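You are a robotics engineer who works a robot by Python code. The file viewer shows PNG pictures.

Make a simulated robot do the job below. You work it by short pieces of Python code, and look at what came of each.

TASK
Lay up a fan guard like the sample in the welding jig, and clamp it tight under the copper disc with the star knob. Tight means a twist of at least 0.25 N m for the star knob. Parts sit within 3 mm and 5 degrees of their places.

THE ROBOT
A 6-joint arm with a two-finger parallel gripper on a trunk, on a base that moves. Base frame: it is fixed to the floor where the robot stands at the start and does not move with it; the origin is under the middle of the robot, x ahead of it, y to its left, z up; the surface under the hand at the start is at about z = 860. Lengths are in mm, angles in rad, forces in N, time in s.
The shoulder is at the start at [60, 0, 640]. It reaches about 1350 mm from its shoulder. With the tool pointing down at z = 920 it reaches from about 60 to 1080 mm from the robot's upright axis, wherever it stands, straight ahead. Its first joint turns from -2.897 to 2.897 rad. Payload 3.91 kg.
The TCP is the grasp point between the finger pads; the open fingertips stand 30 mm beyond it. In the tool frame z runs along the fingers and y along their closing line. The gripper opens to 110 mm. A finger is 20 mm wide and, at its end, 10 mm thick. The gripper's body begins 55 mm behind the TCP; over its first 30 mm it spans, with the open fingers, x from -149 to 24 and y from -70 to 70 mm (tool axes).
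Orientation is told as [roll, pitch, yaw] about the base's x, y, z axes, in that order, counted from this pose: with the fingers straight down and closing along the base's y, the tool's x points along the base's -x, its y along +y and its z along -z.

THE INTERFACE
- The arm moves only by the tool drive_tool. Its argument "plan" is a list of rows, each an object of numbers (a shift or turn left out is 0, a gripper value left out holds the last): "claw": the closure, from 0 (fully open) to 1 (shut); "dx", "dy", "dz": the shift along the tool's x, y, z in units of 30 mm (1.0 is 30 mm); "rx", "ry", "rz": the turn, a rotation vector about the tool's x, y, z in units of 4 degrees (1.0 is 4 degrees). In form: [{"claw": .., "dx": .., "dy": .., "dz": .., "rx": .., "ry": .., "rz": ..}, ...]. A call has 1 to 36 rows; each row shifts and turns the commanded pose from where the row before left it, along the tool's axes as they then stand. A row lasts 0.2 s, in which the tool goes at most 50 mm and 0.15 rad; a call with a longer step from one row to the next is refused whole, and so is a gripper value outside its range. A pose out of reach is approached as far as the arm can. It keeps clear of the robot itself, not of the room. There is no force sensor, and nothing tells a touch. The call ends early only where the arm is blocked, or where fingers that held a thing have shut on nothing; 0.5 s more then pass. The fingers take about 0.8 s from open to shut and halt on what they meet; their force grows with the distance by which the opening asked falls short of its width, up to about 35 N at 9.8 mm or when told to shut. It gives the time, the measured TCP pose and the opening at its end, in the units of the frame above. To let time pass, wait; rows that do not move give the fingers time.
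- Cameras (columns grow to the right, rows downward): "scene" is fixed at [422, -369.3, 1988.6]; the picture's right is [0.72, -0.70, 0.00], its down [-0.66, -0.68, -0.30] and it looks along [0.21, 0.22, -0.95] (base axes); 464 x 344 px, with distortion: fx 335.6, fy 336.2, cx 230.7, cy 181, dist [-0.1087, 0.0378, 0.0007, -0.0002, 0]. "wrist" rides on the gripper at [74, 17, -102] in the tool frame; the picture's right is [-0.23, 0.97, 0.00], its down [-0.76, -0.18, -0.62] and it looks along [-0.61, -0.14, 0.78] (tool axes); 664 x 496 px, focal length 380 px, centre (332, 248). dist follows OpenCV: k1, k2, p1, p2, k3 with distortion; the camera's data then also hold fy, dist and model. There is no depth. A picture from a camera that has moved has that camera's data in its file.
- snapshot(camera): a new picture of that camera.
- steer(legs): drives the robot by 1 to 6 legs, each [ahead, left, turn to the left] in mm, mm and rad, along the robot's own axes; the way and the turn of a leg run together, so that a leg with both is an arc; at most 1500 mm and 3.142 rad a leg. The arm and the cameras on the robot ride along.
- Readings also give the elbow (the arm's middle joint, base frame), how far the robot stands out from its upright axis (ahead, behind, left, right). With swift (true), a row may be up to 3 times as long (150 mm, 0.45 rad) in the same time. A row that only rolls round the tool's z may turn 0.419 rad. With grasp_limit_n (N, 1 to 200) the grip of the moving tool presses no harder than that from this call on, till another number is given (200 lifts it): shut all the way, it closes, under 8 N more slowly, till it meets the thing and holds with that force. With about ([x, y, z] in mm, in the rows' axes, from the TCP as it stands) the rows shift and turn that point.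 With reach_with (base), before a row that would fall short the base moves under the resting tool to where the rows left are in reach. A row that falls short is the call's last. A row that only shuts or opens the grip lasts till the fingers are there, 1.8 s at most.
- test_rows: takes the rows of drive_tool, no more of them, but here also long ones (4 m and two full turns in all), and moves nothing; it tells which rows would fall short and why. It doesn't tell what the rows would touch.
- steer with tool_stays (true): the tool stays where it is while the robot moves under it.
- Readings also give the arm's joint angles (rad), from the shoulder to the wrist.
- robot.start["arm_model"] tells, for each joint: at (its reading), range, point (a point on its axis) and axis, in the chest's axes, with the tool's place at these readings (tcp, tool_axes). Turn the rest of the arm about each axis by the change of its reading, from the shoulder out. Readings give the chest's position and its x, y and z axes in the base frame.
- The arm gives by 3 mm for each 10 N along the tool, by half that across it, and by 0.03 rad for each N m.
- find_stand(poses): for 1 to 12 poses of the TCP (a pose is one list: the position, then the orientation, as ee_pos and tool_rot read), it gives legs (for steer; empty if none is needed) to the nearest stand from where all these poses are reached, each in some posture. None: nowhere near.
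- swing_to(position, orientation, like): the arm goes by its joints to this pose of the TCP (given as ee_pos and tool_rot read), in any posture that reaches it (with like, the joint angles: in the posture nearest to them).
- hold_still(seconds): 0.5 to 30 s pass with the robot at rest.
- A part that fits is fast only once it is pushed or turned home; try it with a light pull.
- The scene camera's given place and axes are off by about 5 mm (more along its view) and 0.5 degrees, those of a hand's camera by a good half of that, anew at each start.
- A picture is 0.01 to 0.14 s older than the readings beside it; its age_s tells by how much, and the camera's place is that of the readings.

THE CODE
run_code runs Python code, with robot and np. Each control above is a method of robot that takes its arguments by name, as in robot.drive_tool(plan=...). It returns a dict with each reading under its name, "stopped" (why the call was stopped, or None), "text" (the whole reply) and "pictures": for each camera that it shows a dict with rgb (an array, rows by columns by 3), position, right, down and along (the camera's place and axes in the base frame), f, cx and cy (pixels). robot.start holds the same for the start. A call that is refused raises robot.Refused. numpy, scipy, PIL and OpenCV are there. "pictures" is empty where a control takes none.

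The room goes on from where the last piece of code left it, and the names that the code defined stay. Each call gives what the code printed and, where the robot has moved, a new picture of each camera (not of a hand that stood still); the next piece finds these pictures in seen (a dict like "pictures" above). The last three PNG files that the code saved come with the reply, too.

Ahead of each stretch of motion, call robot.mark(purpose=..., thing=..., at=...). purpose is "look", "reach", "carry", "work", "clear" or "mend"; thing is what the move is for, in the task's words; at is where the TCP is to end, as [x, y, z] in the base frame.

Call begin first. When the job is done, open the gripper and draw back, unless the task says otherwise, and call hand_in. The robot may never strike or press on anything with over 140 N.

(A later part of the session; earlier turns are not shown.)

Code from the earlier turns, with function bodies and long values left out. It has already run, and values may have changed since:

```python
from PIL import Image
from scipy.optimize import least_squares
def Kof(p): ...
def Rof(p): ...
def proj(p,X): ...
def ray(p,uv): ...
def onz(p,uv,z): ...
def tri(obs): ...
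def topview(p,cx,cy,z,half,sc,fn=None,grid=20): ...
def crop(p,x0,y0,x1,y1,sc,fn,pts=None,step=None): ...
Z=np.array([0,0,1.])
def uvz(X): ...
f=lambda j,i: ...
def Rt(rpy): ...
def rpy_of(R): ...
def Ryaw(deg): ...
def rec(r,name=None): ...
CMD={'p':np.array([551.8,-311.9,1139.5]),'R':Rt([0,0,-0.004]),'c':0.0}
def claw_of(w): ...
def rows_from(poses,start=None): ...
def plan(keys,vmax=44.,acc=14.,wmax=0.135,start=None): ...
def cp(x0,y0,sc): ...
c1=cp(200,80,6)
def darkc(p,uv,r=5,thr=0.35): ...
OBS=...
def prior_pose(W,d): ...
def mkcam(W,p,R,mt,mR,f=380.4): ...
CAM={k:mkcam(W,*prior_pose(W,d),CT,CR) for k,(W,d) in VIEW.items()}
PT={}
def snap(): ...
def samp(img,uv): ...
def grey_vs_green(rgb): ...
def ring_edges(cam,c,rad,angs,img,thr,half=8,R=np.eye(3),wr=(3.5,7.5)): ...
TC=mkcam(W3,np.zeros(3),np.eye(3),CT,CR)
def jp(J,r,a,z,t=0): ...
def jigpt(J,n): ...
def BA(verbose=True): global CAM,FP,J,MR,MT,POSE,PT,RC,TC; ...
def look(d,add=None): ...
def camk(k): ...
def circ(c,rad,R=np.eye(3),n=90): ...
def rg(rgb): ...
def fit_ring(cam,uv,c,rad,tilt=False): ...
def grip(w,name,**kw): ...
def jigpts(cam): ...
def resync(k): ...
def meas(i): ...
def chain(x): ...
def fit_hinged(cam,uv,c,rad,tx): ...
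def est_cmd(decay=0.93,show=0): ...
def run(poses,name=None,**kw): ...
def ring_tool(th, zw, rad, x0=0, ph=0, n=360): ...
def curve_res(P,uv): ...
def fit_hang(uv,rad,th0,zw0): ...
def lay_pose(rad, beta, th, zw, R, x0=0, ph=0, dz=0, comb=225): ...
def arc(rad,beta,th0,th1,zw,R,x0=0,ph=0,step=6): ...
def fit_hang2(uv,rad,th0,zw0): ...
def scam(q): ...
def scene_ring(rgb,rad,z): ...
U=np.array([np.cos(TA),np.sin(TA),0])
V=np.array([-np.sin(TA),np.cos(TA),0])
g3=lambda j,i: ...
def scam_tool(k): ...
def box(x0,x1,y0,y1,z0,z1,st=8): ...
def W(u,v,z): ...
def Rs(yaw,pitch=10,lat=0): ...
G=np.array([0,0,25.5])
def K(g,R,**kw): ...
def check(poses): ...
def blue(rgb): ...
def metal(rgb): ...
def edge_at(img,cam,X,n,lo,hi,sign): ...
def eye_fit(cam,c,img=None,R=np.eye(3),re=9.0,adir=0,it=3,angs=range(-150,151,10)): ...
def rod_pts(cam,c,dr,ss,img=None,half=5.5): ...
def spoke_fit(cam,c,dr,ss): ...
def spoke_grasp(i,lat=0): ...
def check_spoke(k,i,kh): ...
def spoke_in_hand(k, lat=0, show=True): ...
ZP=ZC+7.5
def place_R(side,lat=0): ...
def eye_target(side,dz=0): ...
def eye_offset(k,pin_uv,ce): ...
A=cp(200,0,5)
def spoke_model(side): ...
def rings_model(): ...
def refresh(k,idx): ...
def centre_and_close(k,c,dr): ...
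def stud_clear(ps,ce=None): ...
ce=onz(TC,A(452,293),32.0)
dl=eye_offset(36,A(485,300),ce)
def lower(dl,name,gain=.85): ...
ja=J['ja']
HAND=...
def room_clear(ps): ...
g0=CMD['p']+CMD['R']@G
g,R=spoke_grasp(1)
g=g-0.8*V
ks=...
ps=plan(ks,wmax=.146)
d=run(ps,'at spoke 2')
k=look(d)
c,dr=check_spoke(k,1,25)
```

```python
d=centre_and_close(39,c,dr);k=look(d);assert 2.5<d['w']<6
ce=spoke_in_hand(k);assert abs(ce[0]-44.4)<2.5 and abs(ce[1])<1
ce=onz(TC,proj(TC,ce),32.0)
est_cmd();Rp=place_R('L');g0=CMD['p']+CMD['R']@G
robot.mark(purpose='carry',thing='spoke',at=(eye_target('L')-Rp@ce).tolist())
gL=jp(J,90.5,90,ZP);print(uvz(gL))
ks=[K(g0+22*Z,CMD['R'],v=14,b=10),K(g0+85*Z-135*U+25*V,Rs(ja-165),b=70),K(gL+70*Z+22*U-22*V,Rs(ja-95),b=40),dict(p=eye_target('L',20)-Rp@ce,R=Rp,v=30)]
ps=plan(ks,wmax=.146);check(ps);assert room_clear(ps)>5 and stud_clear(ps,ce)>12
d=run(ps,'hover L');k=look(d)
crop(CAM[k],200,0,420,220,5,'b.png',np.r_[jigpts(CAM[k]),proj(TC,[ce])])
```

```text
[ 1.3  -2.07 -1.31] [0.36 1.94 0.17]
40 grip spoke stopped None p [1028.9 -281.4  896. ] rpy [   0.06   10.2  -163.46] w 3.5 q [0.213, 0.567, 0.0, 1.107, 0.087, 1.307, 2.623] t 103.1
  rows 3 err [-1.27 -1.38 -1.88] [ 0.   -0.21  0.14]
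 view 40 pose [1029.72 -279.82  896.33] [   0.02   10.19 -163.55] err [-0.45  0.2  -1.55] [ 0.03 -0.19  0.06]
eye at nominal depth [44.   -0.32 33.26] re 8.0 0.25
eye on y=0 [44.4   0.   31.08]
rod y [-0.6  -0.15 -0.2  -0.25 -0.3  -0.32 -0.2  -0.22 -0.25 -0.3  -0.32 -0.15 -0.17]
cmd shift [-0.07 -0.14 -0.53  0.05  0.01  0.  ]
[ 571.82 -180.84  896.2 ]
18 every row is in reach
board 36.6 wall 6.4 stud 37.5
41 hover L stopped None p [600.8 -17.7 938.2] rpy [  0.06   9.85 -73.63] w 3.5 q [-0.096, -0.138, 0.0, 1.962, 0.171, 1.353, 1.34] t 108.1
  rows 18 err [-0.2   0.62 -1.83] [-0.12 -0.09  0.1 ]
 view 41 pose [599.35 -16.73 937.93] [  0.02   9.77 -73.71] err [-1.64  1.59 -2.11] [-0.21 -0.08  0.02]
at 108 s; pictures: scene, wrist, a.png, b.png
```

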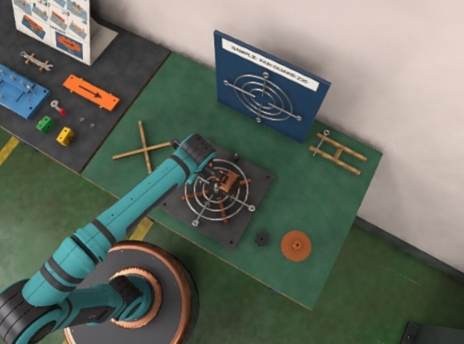

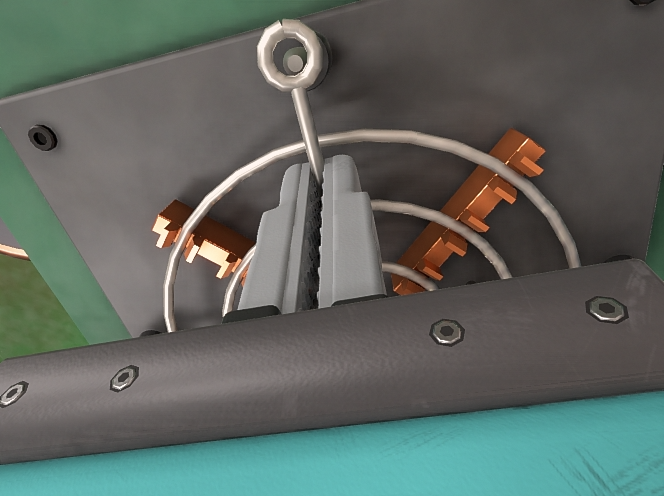

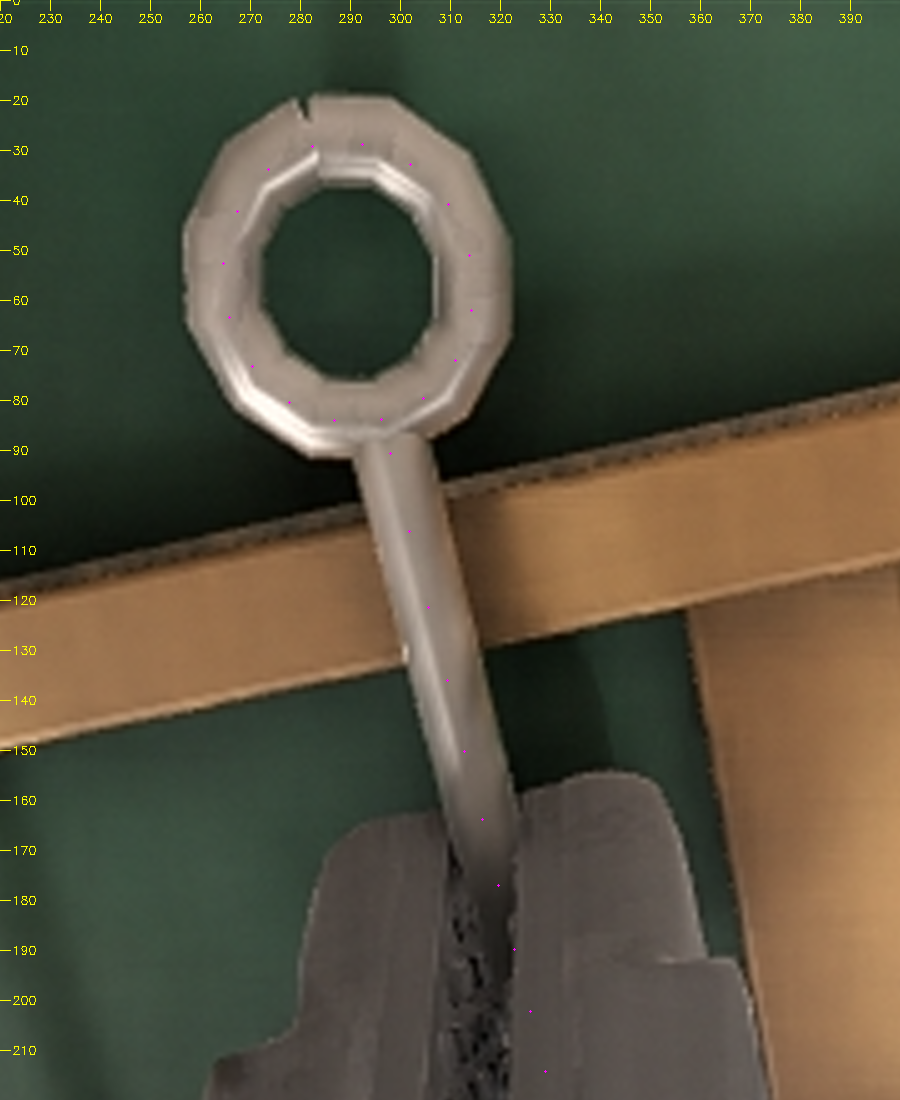

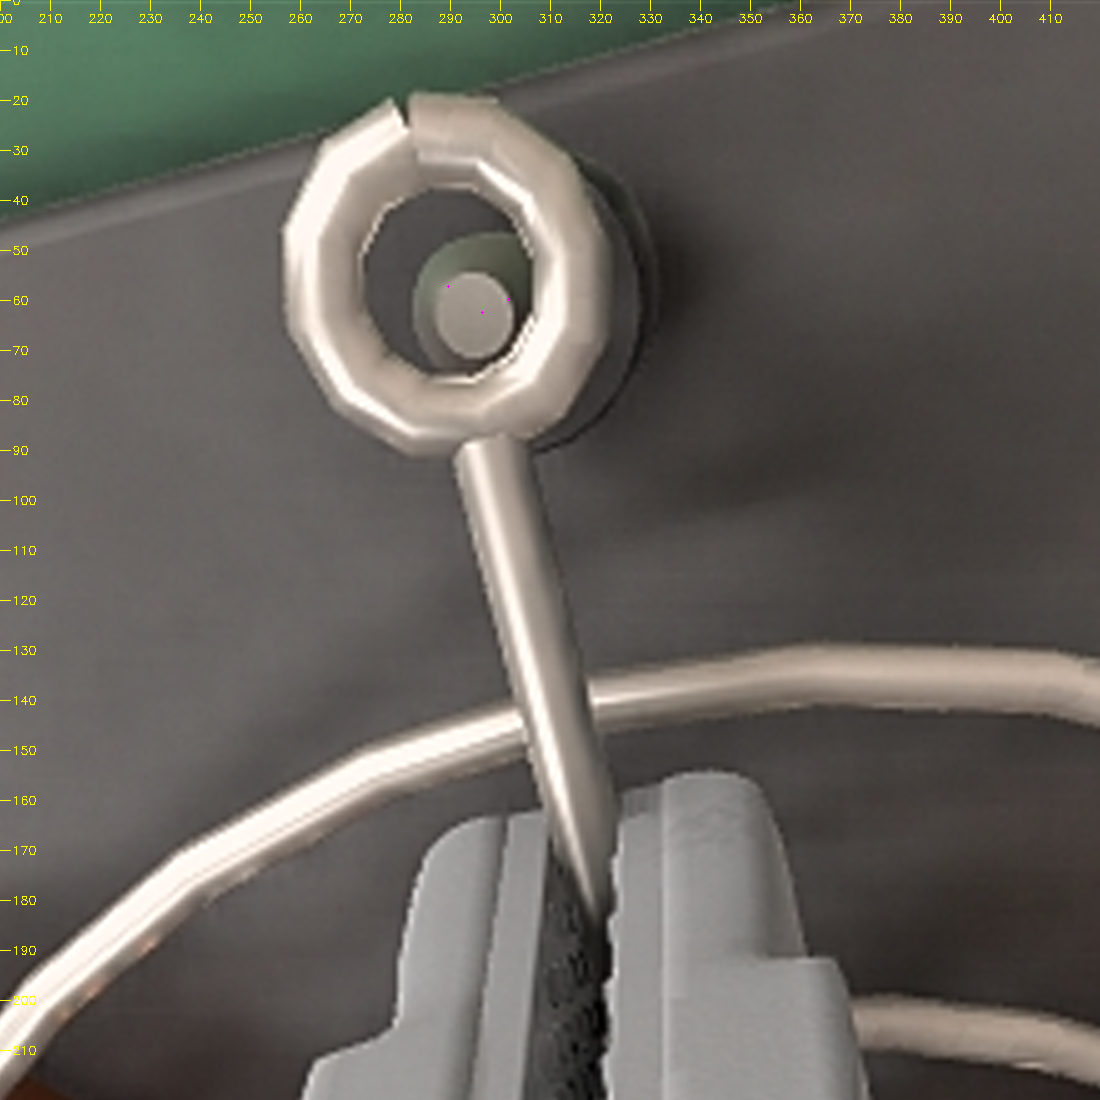

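```python
ce=onz(TC,A(448,282),32.0);print(ce)
dl=eye_offset(41,A(473,314),ce);OBS[41]=dict(pinL=A(473,314))
k=lower(dl,'spoke L down',gain=.7)
```

```text
[44.46 -0.05 32.  ]
eye [585.51  30.54 913.94] pin [586.53  28.55 909.41] offset [ 1.02 -1.99 -4.53]
42 spoke L down stopped None p [600.4 -19.9 922.7] rpy [  0.06   9.91 -73.63] w 3.5 q [-0.089, -0.133, 0.0, 1.983, 0.175, 1.326, 1.328] t 109.5
  rows 5 err [-1.31 -0.19  0.41] [-0.07 -0.08  0.1 ]
 view 42 pose [599.84 -19.54 922.24] [  0.04   9.86 -73.72] err [-1.87  0.16 -0.06] [-0.13 -0.08  0.01]
at 110 s; pictures: scene, wrist, a.png
```

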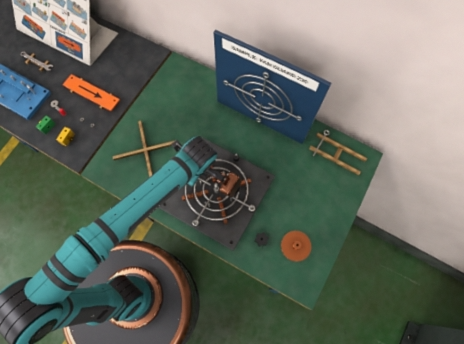

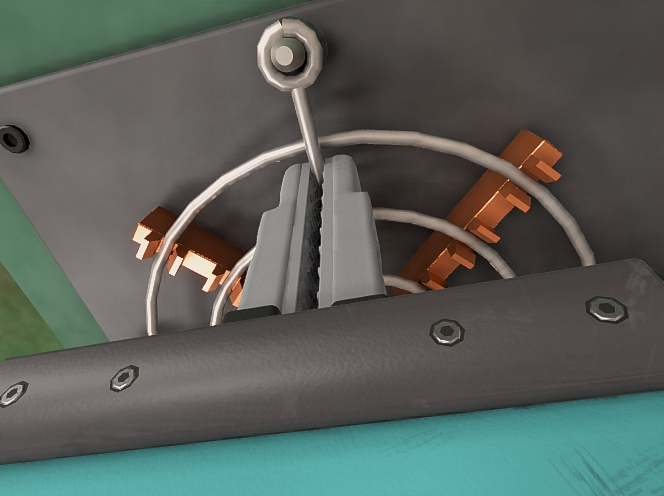

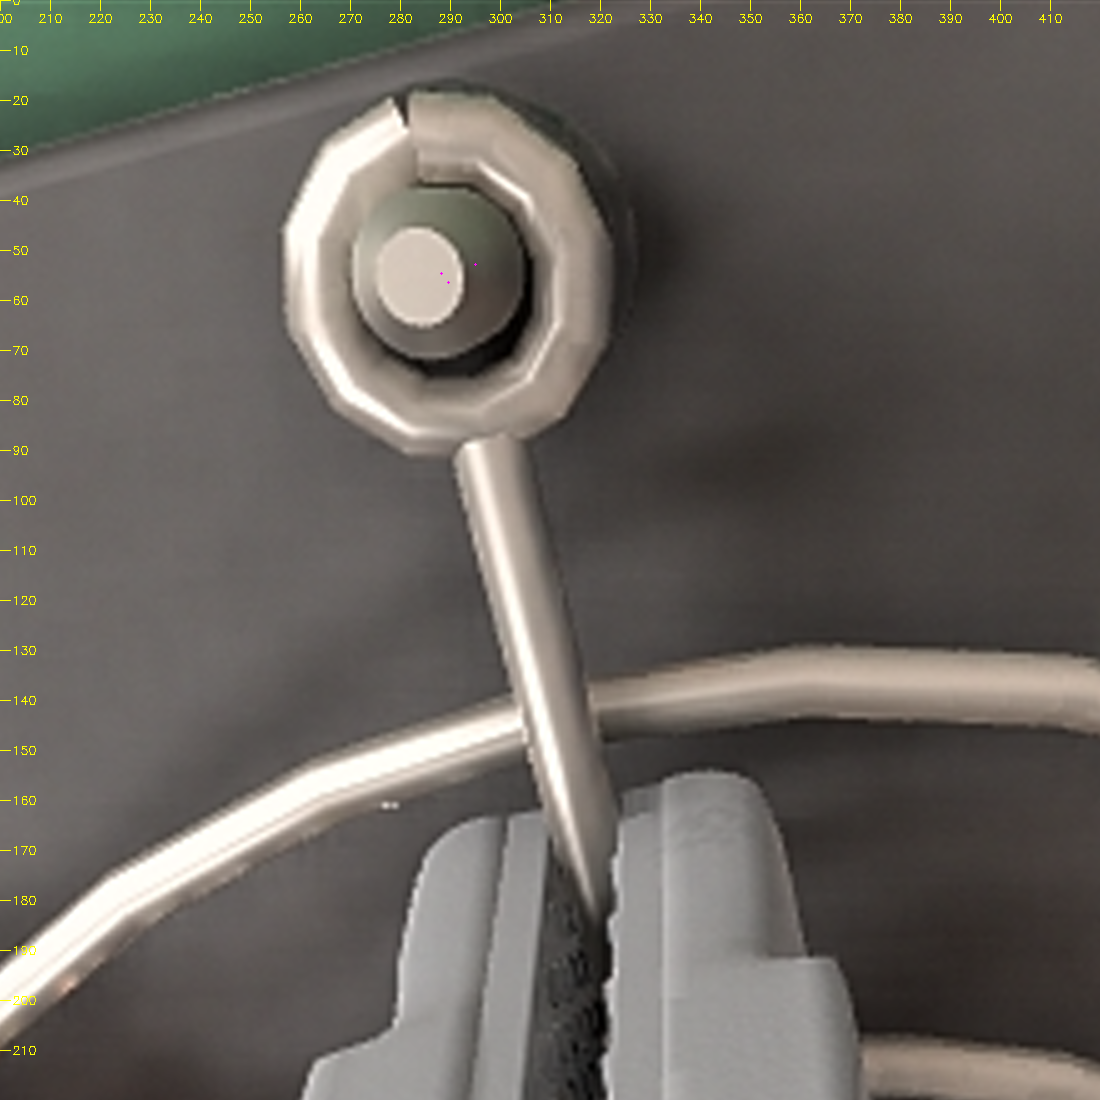

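```python
OBS[42]=dict(pinL=A(419,276));BA(False);ja=J['ja']
LAT=12
def tail(start):
    g0=start['p']+start['R']@G;g,R=spoke_grasp(0,LAT);g=g+1.0*Z
    ks=[K(g0+24*Z,start['R'],v=14,b=8),K(g0+78*Z+30*U-25*V,Rs(ja-100),w=17,b=30),K(W(765,-520,965),Rs(ja-168,10,8),b=60),K(g+50*Z-12*U-20*V,R,b=36),K(g+16*Z-3.4*V,R,v=26,b=8),K(g,R,v=9)]
    return plan(ks,wmax=.146,start=start),g,R
ps,g,R=tail(CMD);check(ps);assert room_clear(ps)>4
p0=CMD['p']-[0,0,1.7]
d=run([(p0,CMD['R'],1.),(p0,CMD['R'],1.)],'seat')
robot.mark(purpose='clear',thing='spoke',at=(CMD['p']+50*Z).tolist())
d=grip(13,'release');est_cmd()
ps,g,R=tail(CMD)
robot.mark(purpose='reach',thing='spoke',at=K(g,R)['p'].tolist())
d=run(ps,'at spoke 1');k=look(d);c,dr=check_spoke(k,0,25);del OBS[k]
```

```text
rms 0.6540530298735684 max 4.047442156777216 mount [-5.22  0.66  4.9  -0.13  0.01  0.02] sd [0.22 0.14 0.6  0.04 0.06 0.05] fing [-0.23  0.67 -0.29]
{'jx': 624.69, 'jy': -100.79, 'ja': 16.29, 'pr': 134.86, 'pz': 909.72, 'postz': 894.42, 'sr': 183.55, 'sz': 872.76, 'studz': 943.22, 'bossz': 896.22, 'gr': 59.82, 'gs': 6.22, 'gz': 906.44} sd [0.18 0.15 0.05 0.14 0.68] rings [545.84 190.42 875.68]
21 every row is in reach
board 9.9 wall 4.8 stud 41.3
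43 seat stopped None p [601.5 -19.5 921.8] rpy [  0.06   9.91 -73.63] w 3.5 q [-0.089, -0.131, 0.0, 1.984, 0.175, 1.325, 1.326] t 110.1
  rows 2 err [-0.21  0.21  1.21] [-0.07 -0.08  0.1 ]
44 release stopped None p [601.4 -21.7 920.7] rpy [ -0.06  10.08 -73.63] w 13.5 q [-0.086, -0.131, 0.0, 1.986, 0.176, 1.325, 1.323] t 110.8
  rows 1 err [-0.31 -1.99  0.11] [0.06 0.08 0.12]
cmd shift [-0.37  0.11 -0.21 -0.04 -0.02  0.02]
45 at spoke 1 stopped None p [1019.8 -237.5  899.3] rpy [ -12.15    9.74 -168.68] w 16.5 q [0.208, 0.565, 0.0, 1.114, 0.267, 1.395, 2.676] t 116.0
  rows 21 err [ 0.06 -1.26  1.14] [-0.04  0.03 -0.05]
 view 45 pose [1019.33 -236.31  899.1 ] [ -12.17    9.67 -168.69] err [-0.4  -0.08  0.93] [-0.03  0.1  -0.05]
eye [ 961.6  -507.98  872.6 ] re 7.99 0.16 dir -2.82 n 14 w 5.17500000000001
tri [ 962.05 -507.97  872.53] [array([-0.4, -1.5]), array([0.4, 0.9])]
in tool: eye [43.21 -0.41 35.12] grasp [-0.63 -0.4  27.47] dir [-0.99  0.   -0.17]
at 116 s; pictures: scene, wrist
```

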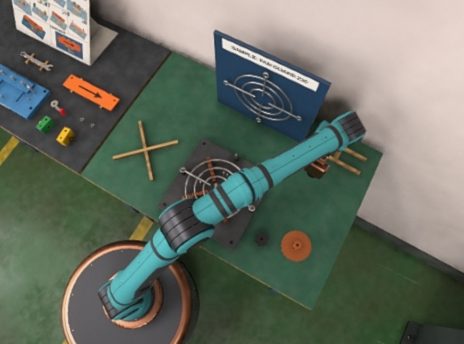

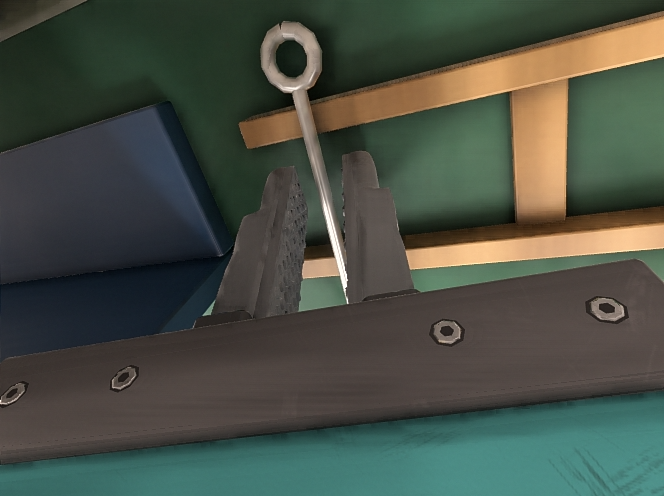

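```python
p0=CMD['p']+CMD['R']@[-.3,-.2,1.6];Rc=CMD['R']
d=run([(p0,Rc,CMD['c']),(p0,Rc,claw_of(13)),(p0,Rc,1.0)],'grip spoke');k=look(d);assert 2.5<d['w']<6
ce=spoke_in_hand(k,LAT);assert abs(ce[0]-44.4)<2.5 and abs(ce[1])<1
ce=onz(TC,proj(TC,ce),32.4)
est_cmd();Rp=place_R('F',LAT);g0=CMD['p']+CMD['R']@G
robot.mark(purpose='carry',thing='spoke',at=(eye_target('F')-Rp@ce).tolist())
gF=jp(J,90.5,0,ZP);print(uvz(gF))
ks=[K(g0+22*Z-4*V,CMD['R'],v=14,b=10),K(g0+85*Z-150*U-8*V,Rs(ja-178,10,LAT),b=60),K(gF+62*Z+18*U-18*V,Rp,b=36),dict(p=eye_target('F',21)-Rp@ce,R=Rp,v=28)]
ps=plan(ks,wmax=.146);check(ps);assert room_clear(ps)>3 and stud_clear(ps,ce)>12
d=run(ps,'hover F');k=look(d)
crop(CAM[k],200,0,420,220,5,'b.png',np.r_[jigpts(CAM[k]),proj(TC,[ce])])
```

```text
46 grip spoke stopped None p [1020.3 -237.   898.9] rpy [ -12.38    9.57 -168.68] w 3.3 q [0.208, 0.567, 0.0, 1.114, 0.267, 1.395, 2.677] t 116.9
  rows 3 err [ 0.7  -1.28  2.29] [ 0.15  0.24 -0.01]
 view 46 pose [1019.81 -236.17  898.74] [ -12.31    9.58 -168.68] err [ 0.21 -0.45  2.13] [ 0.08  0.22 -0.02]
eye at nominal depth [42.76 -0.26 33.1 ] re 7.97 0.16
eye on y=0 [43.1   0.   31.35]
rod y [-0.26 -0.28 -0.21 -0.23 -0.23 -0.13 -0.18  0.16 -0.23 -0.26 -0.28 -0.28 -0.18]
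cmd shift [-0.04 -0.13  0.42 -0.    0.01 -0.01]
[ 662.18 -271.16  896.2 ]
15 every row is in reach
board 10.8 wall 4.9 stud 65.8
47 hover F stopped None p [711.1 -81.3 941. ] rpy [ -12.09    9.8  -165.81] w 3.3 q [0.056, -0.009, 0.0, 1.831, 0.271, 1.229, 2.737] t 121.0
  rows 15 err [ 1.3   0.08 -0.09] [-0.08 -0.04 -0.02]
 view 47 pose [710.85 -80.59 940.86] [ -12.2     9.77 -165.85] err [ 1.06  0.8  -0.23] [ 0.02  0.02 -0.04]
at 121 s; pictures: scene, wrist, a.png, b.png
```

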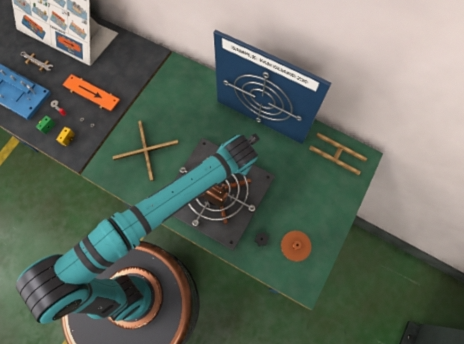

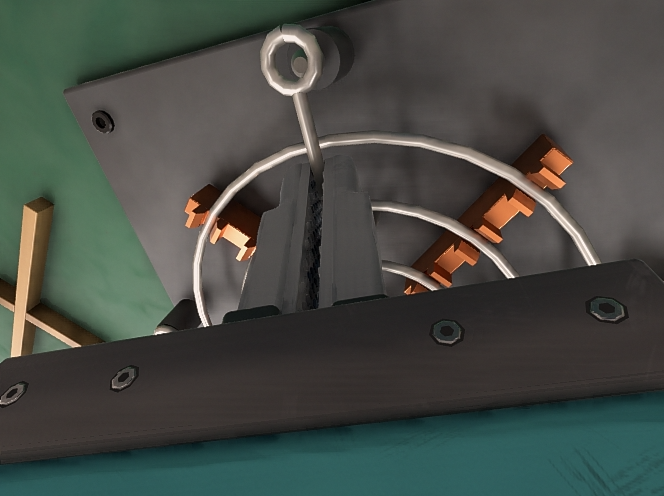

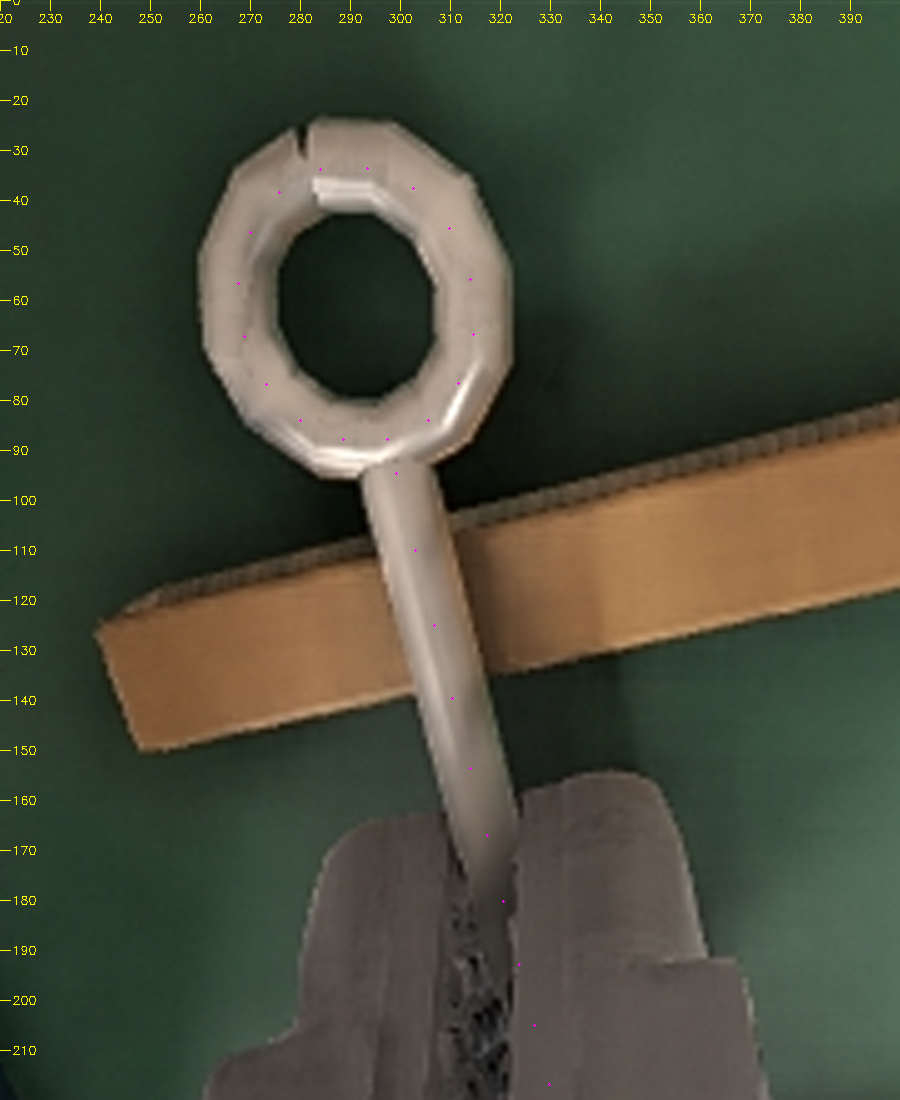

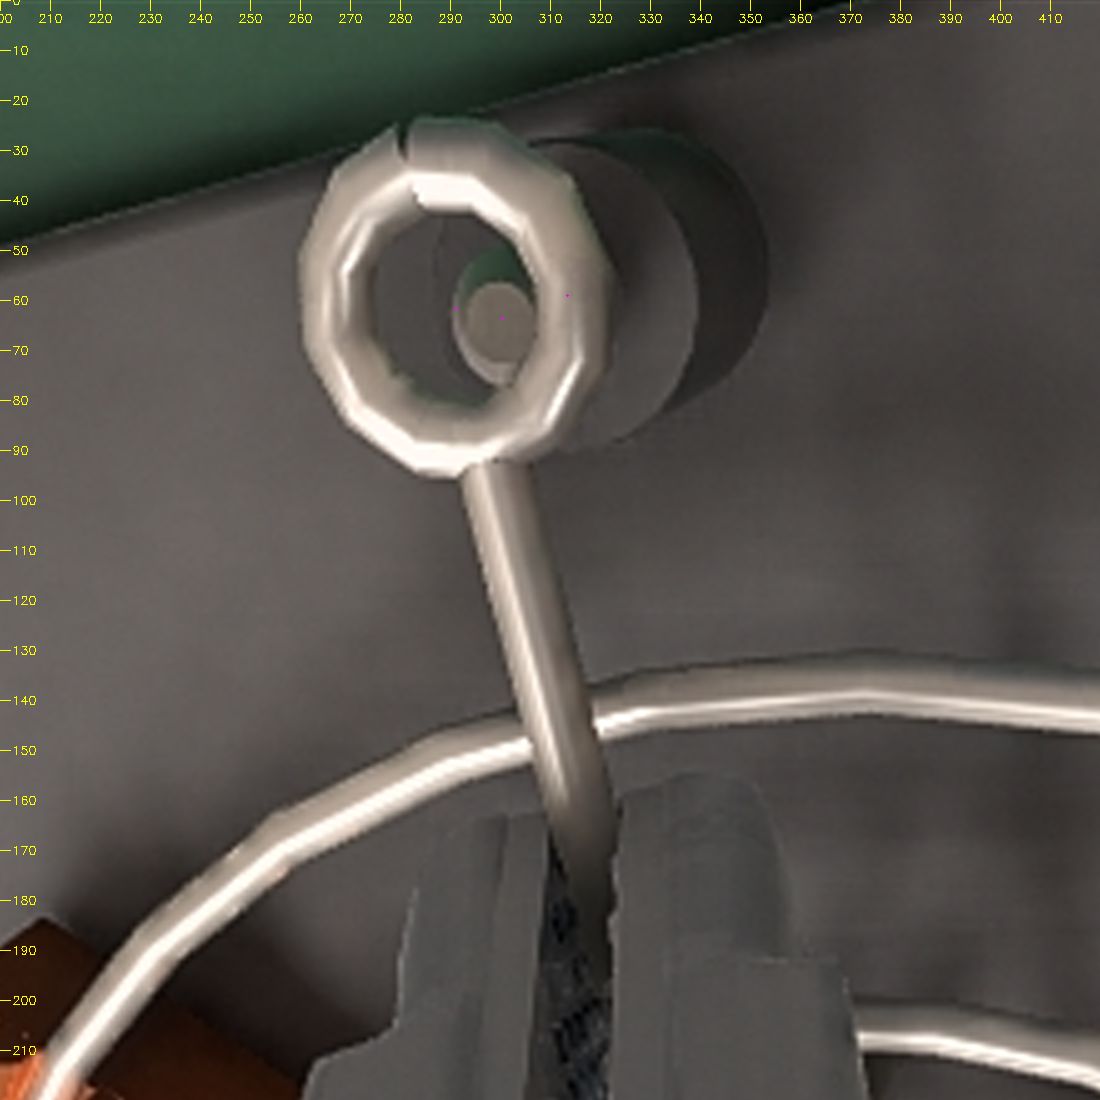

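```python
ce=onz(TC,A(455,304),32.0);print(ce)
dl=eye_offset(47,A(499,322),ce);OBS[47]=dict(pinF=A(499,322))
k=lower(dl+[0,0,0.5],'spoke F down',gain=.9)
```

```text
[43.2 -0.  32. ]
eye [755.63 -62.33 917.37] pin [753.87 -62.73 909.72] offset [-1.76 -0.41 -7.64]
48 spoke F down stopped None p [708.8 -81.4 921.2] rpy [ -12.2     9.97 -165.81] w 3.3 q [0.058, -0.007, 0.0, 1.868, 0.276, 1.192, 2.723] t 122.5
  rows 6 err [0.59 0.35 0.77] [ 0.07 -0.18  0.  ]
 view 48 pose [708.3  -80.26 921.48] [ -12.22    9.95 -165.8 ] err [0.09 1.49 1.05] [ 0.08 -0.15  0.02]
at 123 s; pictures: scene, wrist, a.png
```

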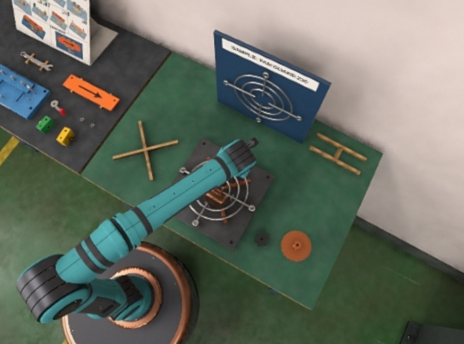

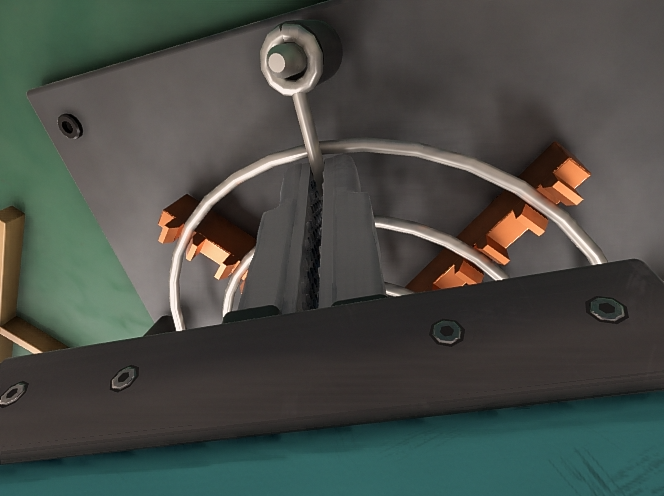

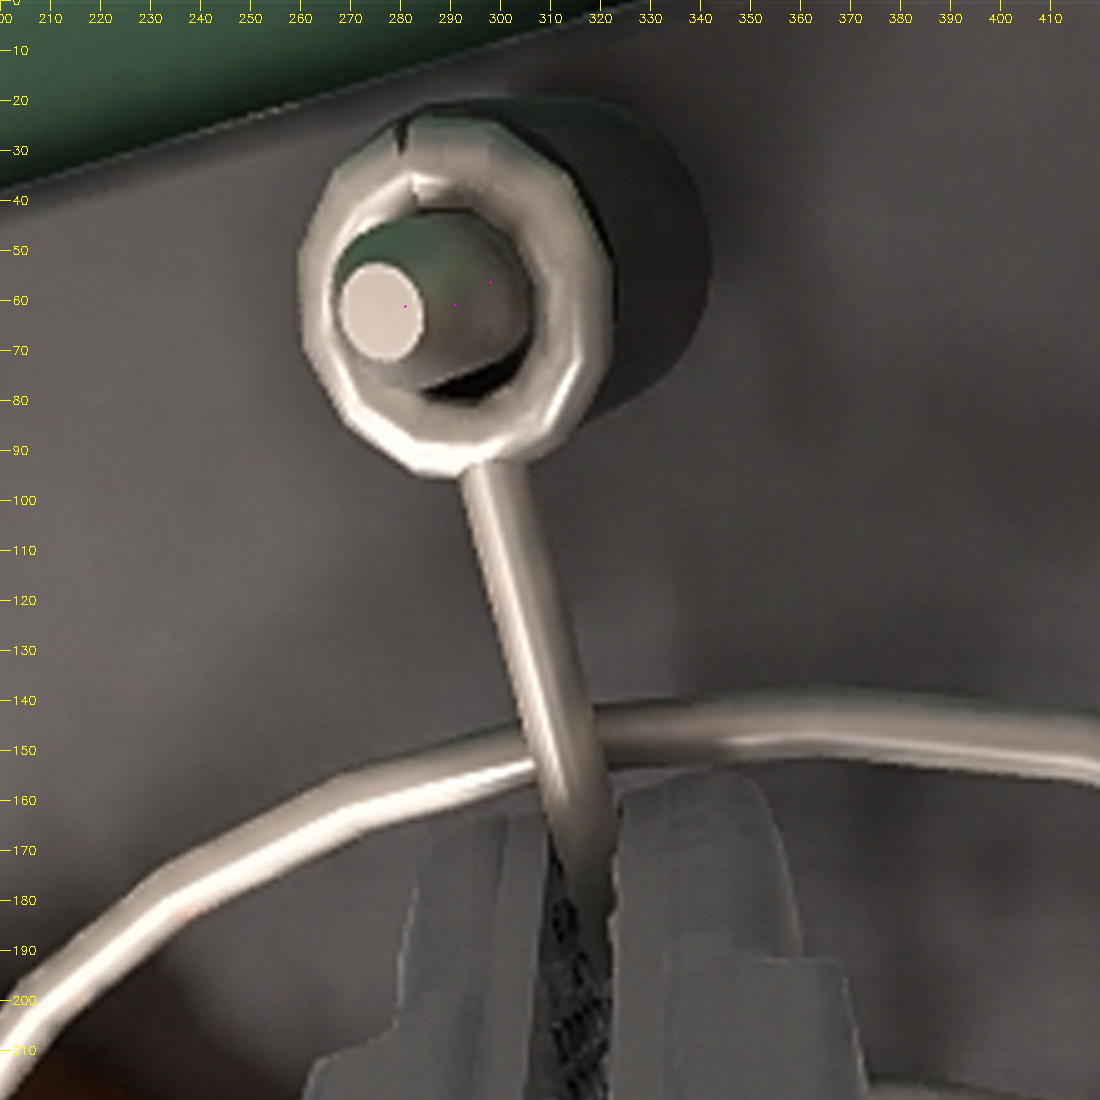

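```python
OBS[48]=dict(pinF=A(382,313));BA(False);ja=J['ja']
robot.mark(purpose='clear',thing='spoke',at=(CMD['p']+50*Z).tolist())
d=grip(12.5,'release');est_cmd()
g0=CMD['p']+CMD['R']@G
ks=[dict(p=CMD['p']+24*Z-2*U-5*V,v=12,b=8),dict(p=W(668,-345,1020),R=Rs(ja-160,0,0),w=46)]
ps=plan(ks,wmax=.146);check(ps);room_clear(ps)
d=run(ps,'rise');k=look(d)
def layup(): return np.concatenate([spoke_model(s_) for s_ in 'FLNR']+[rings_model()])
crop(CAM[k],0,0,500,360,2.7,'a.png',proj(CAM[k],layup()))
```

```text
rms 0.6528048248852195 max 3.9943053434064626 mount [-5.14  0.67  4.53 -0.13  0.02  0.03] sd [0.22 0.14 0.61 0.04 0.06 0.05] fing [-0.22  0.71 -0.53]
{'jx': 624.6, 'jy': -100.69, 'ja': 16.3, 'pr': 134.82, 'pz': 910.26, 'postz': 894.94, 'sr': 183.49, 'sz': 873.27, 'studz': 943.69, 'bossz': 896.71, 'gr': 59.79, 'gs': 6.22, 'gz': 906.94} sd [0.15 0.14 0.05 0.14 0.66] rings [545.77 190.42 876.07]
49 release stopped None p [707.9 -80.9 919.5] rpy [ -12.38    9.91 -165.81] w 12.5 q [0.058, -0.007, 0.0, 1.869, 0.276, 1.192, 2.723] t 123.1
  rows 1 err [-0.31  0.85 -0.93] [ 0.22 -0.08  0.03]
cmd shift [ 0.16  0.24  0.04  0.02 -0.02 -0.01]
8 every row is in reach
board 103.6 wall 224.6 stud 55.3
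50 rise stopped None p [ 736.5 -146.5 1018.6] rpy [  -0.23   -0.06 -143.76] w 44.7 q [0.075, 0.061, 0.0, 1.599, 0.002, 1.482, 2.433] t 125.2
  rows 8 err [-1.28 -1.81 -1.4 ] [ 0.15  0.18 -0.06]
 view 50 pose [ 736.54 -144.54 1018.88] [  -0.2    -0.06 -143.83] err [-1.23  0.15 -1.12] [ 0.13  0.16 -0.14]
at 125 s; pictures: scene, wrist, a.png
```

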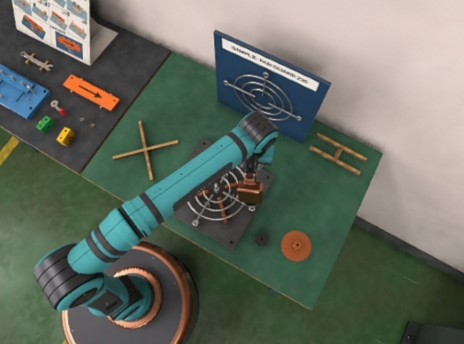

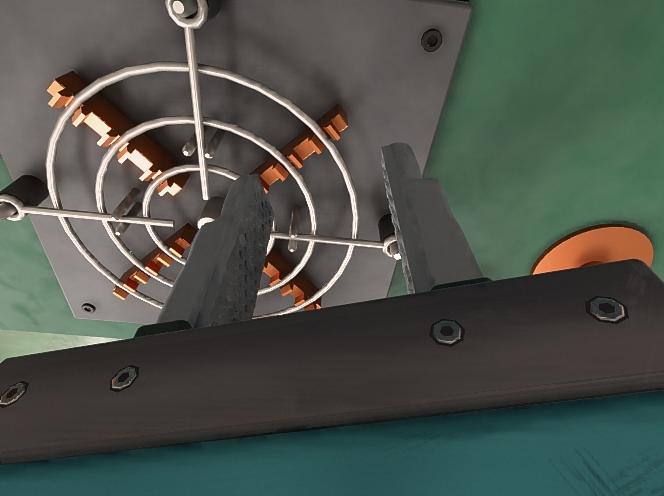

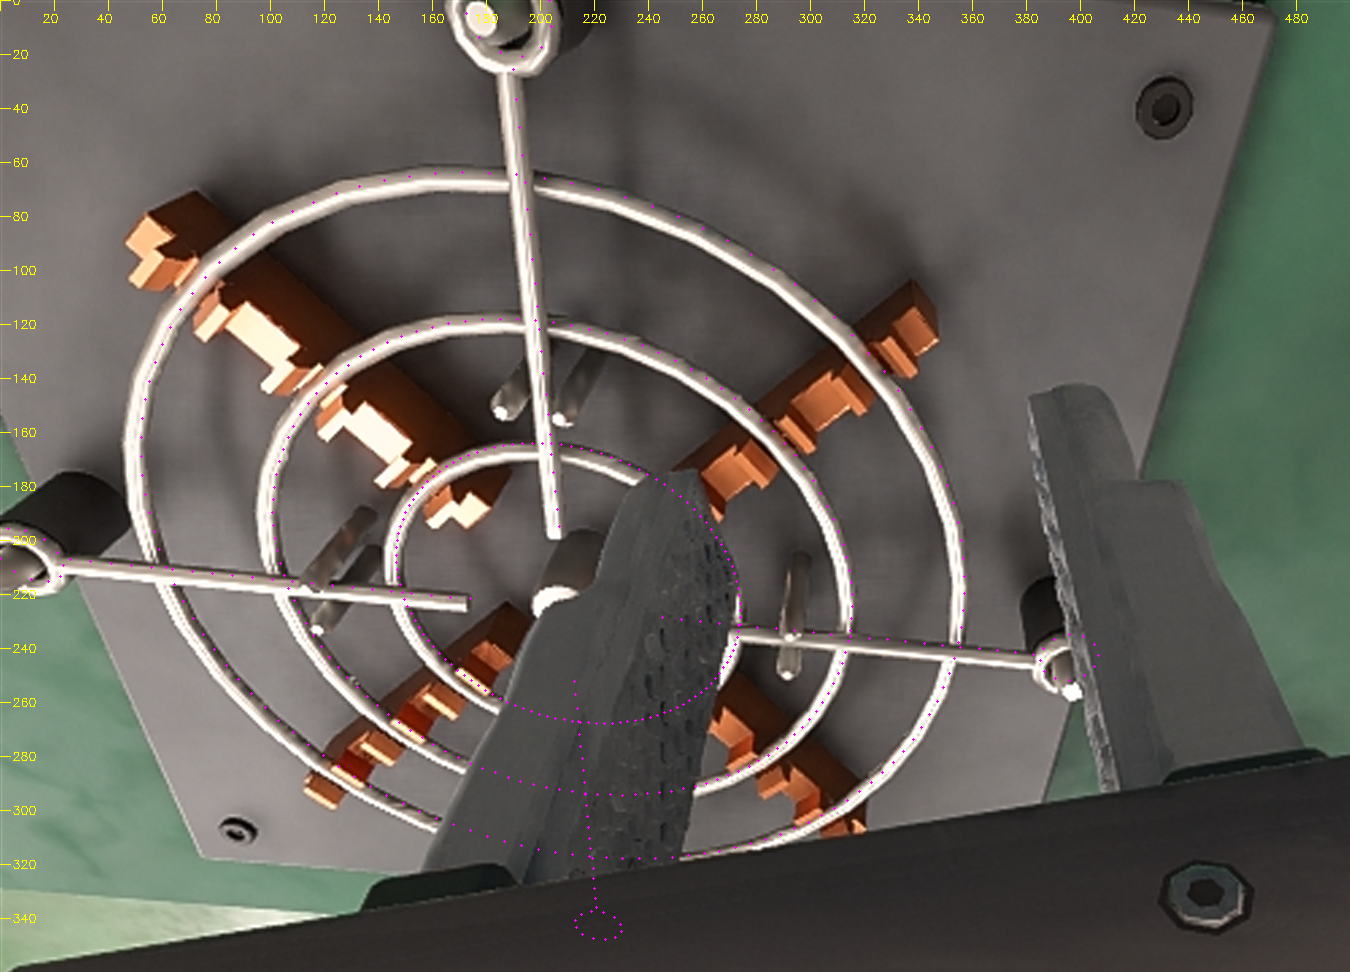

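```python
B=cp(0,0,2.7)
OBS[50]=dict(pinF=B(481,18),scFR=B(1165,109),scNL=B(235,833),gF2=B(500,412),gF1=B(559,418),gL1=B(317,629),pinR=B(1071,691),gR2=B(790,636),gR1=B(787,675))
BA(False);ja=J['ja'];print({n:PT[n] for n in('disc','knob','cto','cbo')})
def on_axis_circle(cam,pts,xy):
    def res(q):
        X=onz(cam,pts,q[0]);return np.hypot(X[:,0]-xy[0],X[:,1]-xy[1])-q[1]
    o=least_squares(res,[875,20]);return o.x,np.std(o.fun)
D=PT['disc'];Kn=PT['knob']
print('disc rim',on_axis_circle(CAM[1],[c1(*q) for q in[(114,660),(190,500),(360,452),(560,530),(652,715),(590,860),(420,917),(220,850)]],D))
print('hub top',on_axis_circle(CAM[1],[c1(*q) for q in[(296,750),(320,703),(368,690),(425,712),(445,760),(420,808),(372,822),(318,800)]],D))
X=onz(CAM[1],[c1(344,757),c1(393,760),c1(368,737),c1(369,779)],D[2]);print('hole',np.linalg.norm(X[0]-X[1]),np.linalg.norm(X[2]-X[3]))
X=onz(CAM[1],[c1(765,280),c1(820,280),c1(792,254),c1(792,306)],Kn[2]);print('knob hole',np.linalg.norm(X[0]-X[1]),np.linalg.norm(X[2]-X[3]))
ims=[topview(CAM[i],Kn[0],Kn[1],Kn[2],40,8,grid=10) for i in(0,1,14,20)]
Image.fromarray(np.clip(np.vstack([np.hstack(ims[:2]),np.hstack(ims[2:])])*1.8,0,255).astype(np.uint8)).save('a.png')
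crop(np.clip(CAM[36]['rgb']*2.,0,255).astype(np.uint8),0,210,80,330,8,'b.png')
crop(CAM[16],30,170,200,350,6,'c.png',proj(CAM[16],[jp(J,0,0,z) for z in range(895,946,5)]))
```

```text
rms 0.6503281628308507 max 4.036019906859727 mount [-5.16  0.64  4.46 -0.12  0.01  0.04] sd [0.21 0.13 0.61 0.04 0.05 0.05] fing [-0.22  0.71 -0.57]
{'jx': 624.57, 'jy': -100.65, 'ja': 16.3, 'pr': 134.78, 'pz': 910.28, 'postz': 894.99, 'sr': 183.5, 'sz': 873.25, 'studz': 943.75, 'bossz': 896.74, 'gr': 59.81, 'gs': 6.23, 'gz': 907.01} sd [0.14 0.13 0.05 0.13 0.65] rings [545.76 190.43 876.11]
{'disc': array([ 683.21, -420.  ,  884.31]), 'knob': array([ 614.51, -324.58,  883.65]), 'cto': array([ 563.27, -203.38,  889.35]), 'cbo': array([ 563.1 , -202.77,  870.56])}
disc rim (array([864.57,  50.62]), np.float64(0.5971045546060885))
hub top (array([884.04,  13.95]), np.float64(0.42512790365264375))
hole 8.888385577255582 9.048787670064128
knob hole 8.708928497412181 8.397901941328227
Traceback (most recent call last):
  File "code54", line 17, in <module>
    crop(CAM[16],30,170,200,350,6,'c.png',proj(CAM[16],[jp(J,0,0,z) for z in range(895,946,5)]))
         ~~~^^^^
KeyError: 16
at 125 s; pictures: a.png, b.png
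```

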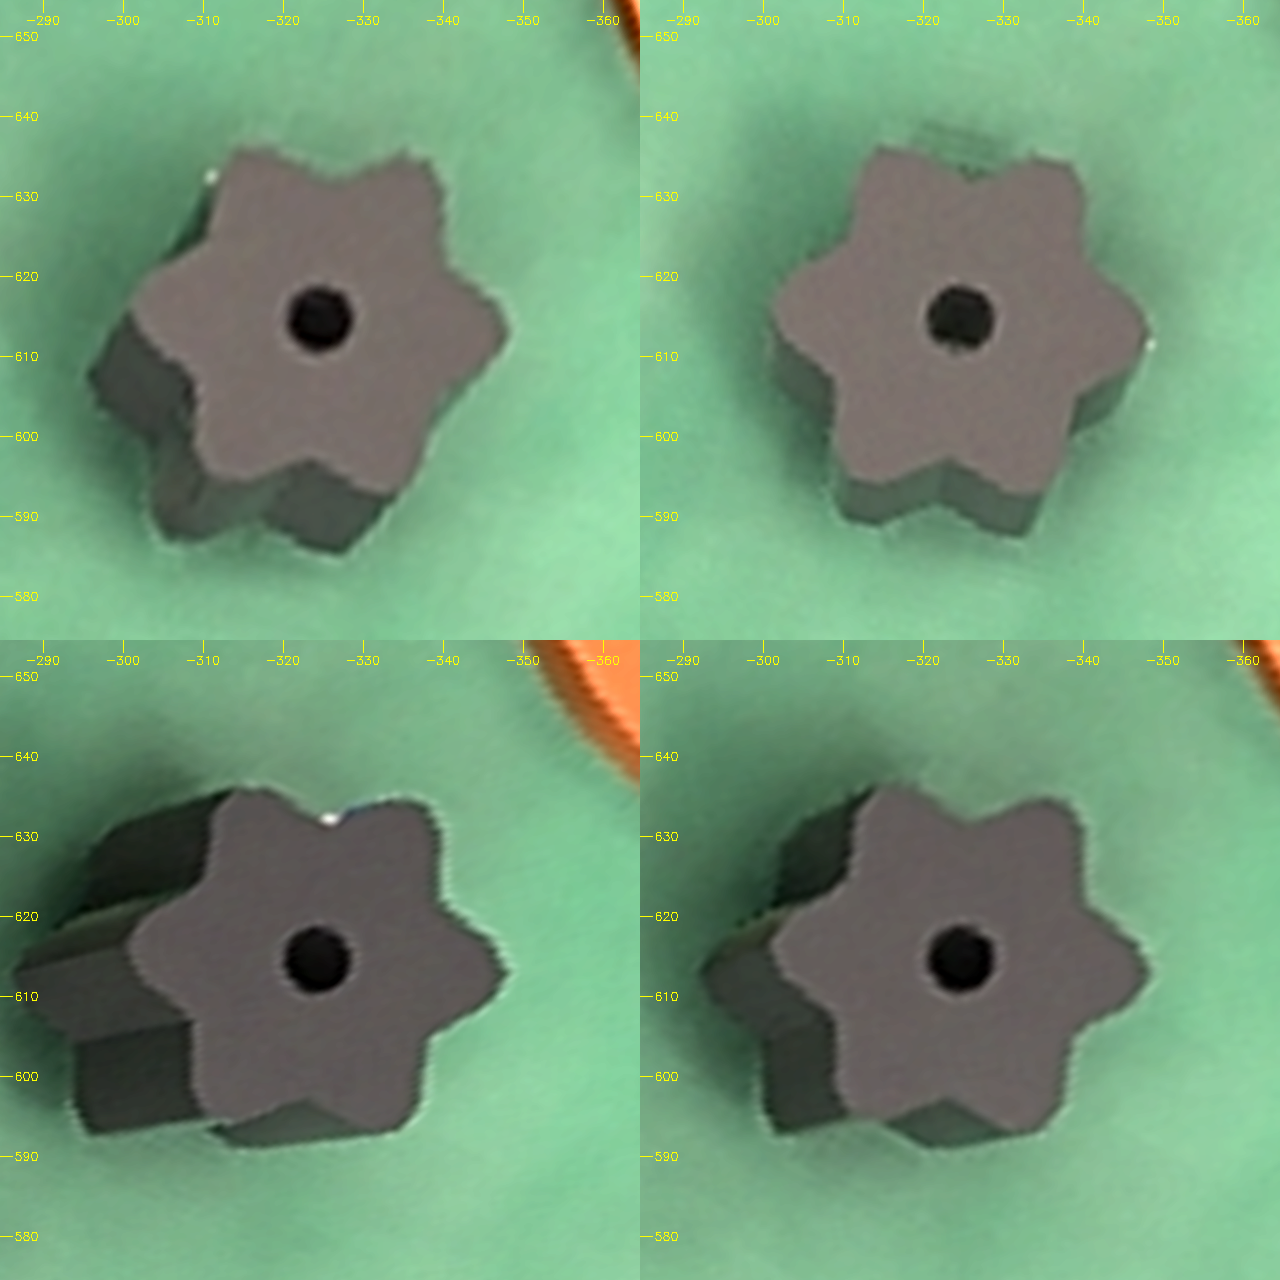

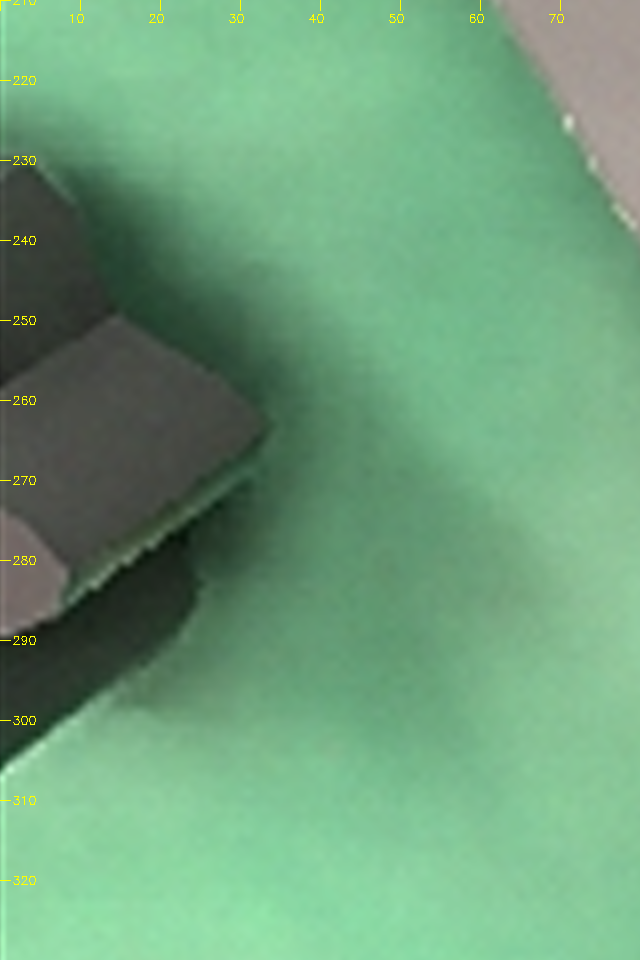

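```python
est_cmd();Rd=Ryaw(-80);g=np.array([D[0],D[1],899.5])
robot.mark(purpose='reach',thing='copper disc',at=g.tolist())
ps=plan([dict(p=g+[2,10,62],R=Rd,w=48,b=40),dict(p=g+[0,0,20],v=28,b=8),dict(p=g,v=10)],wmax=.146);check(ps)
d=run(ps,'at disc');k=look(d)
uv=darkc(CAM[k],proj(CAM[k],D),22,.3);X=onz(CAM[k],uv,D[2]);print(uv,X,POSE[k][1].T@(X-POSE[k][0]))
crop(CAM[k],170,20,500,320,3.6,'a.png',np.r_[proj(CAM[k],np.r_[circ(X,4.5,n=20),circ(X,14,n=40),circ([X[0],X[1],864.5],50)]),[uv]])
```

```text
cmd shift [-0.16 -0.04 -0.16  0.02  0.01 -0.01]
14 every row is in reach
51 at disc stopped None p [ 683.1 -421.4  898.8] rpy [  0.    -0.06 -80.21] w 47.5 q [0.508, 0.131, 0.0, 1.735, 0.0, 1.272, 0.887] t 129.1
  rows 14 err [-0.11 -1.4  -0.7 ] [-0.06 -0.01 -0.21]
 view 51 pose [ 682.51 -420.93  898.67] [ -0.02  -0.09 -80.19] err [-0.7  -0.93 -0.83] [-0.09  0.01 -0.19]
(np.float64(320.24478612716763), np.float64(200.63687861271677)) [ 681.71 -419.37  884.31] [ 1.7  -0.51 14.36]
at 129 s; pictures: scene, wrist, a.png
```

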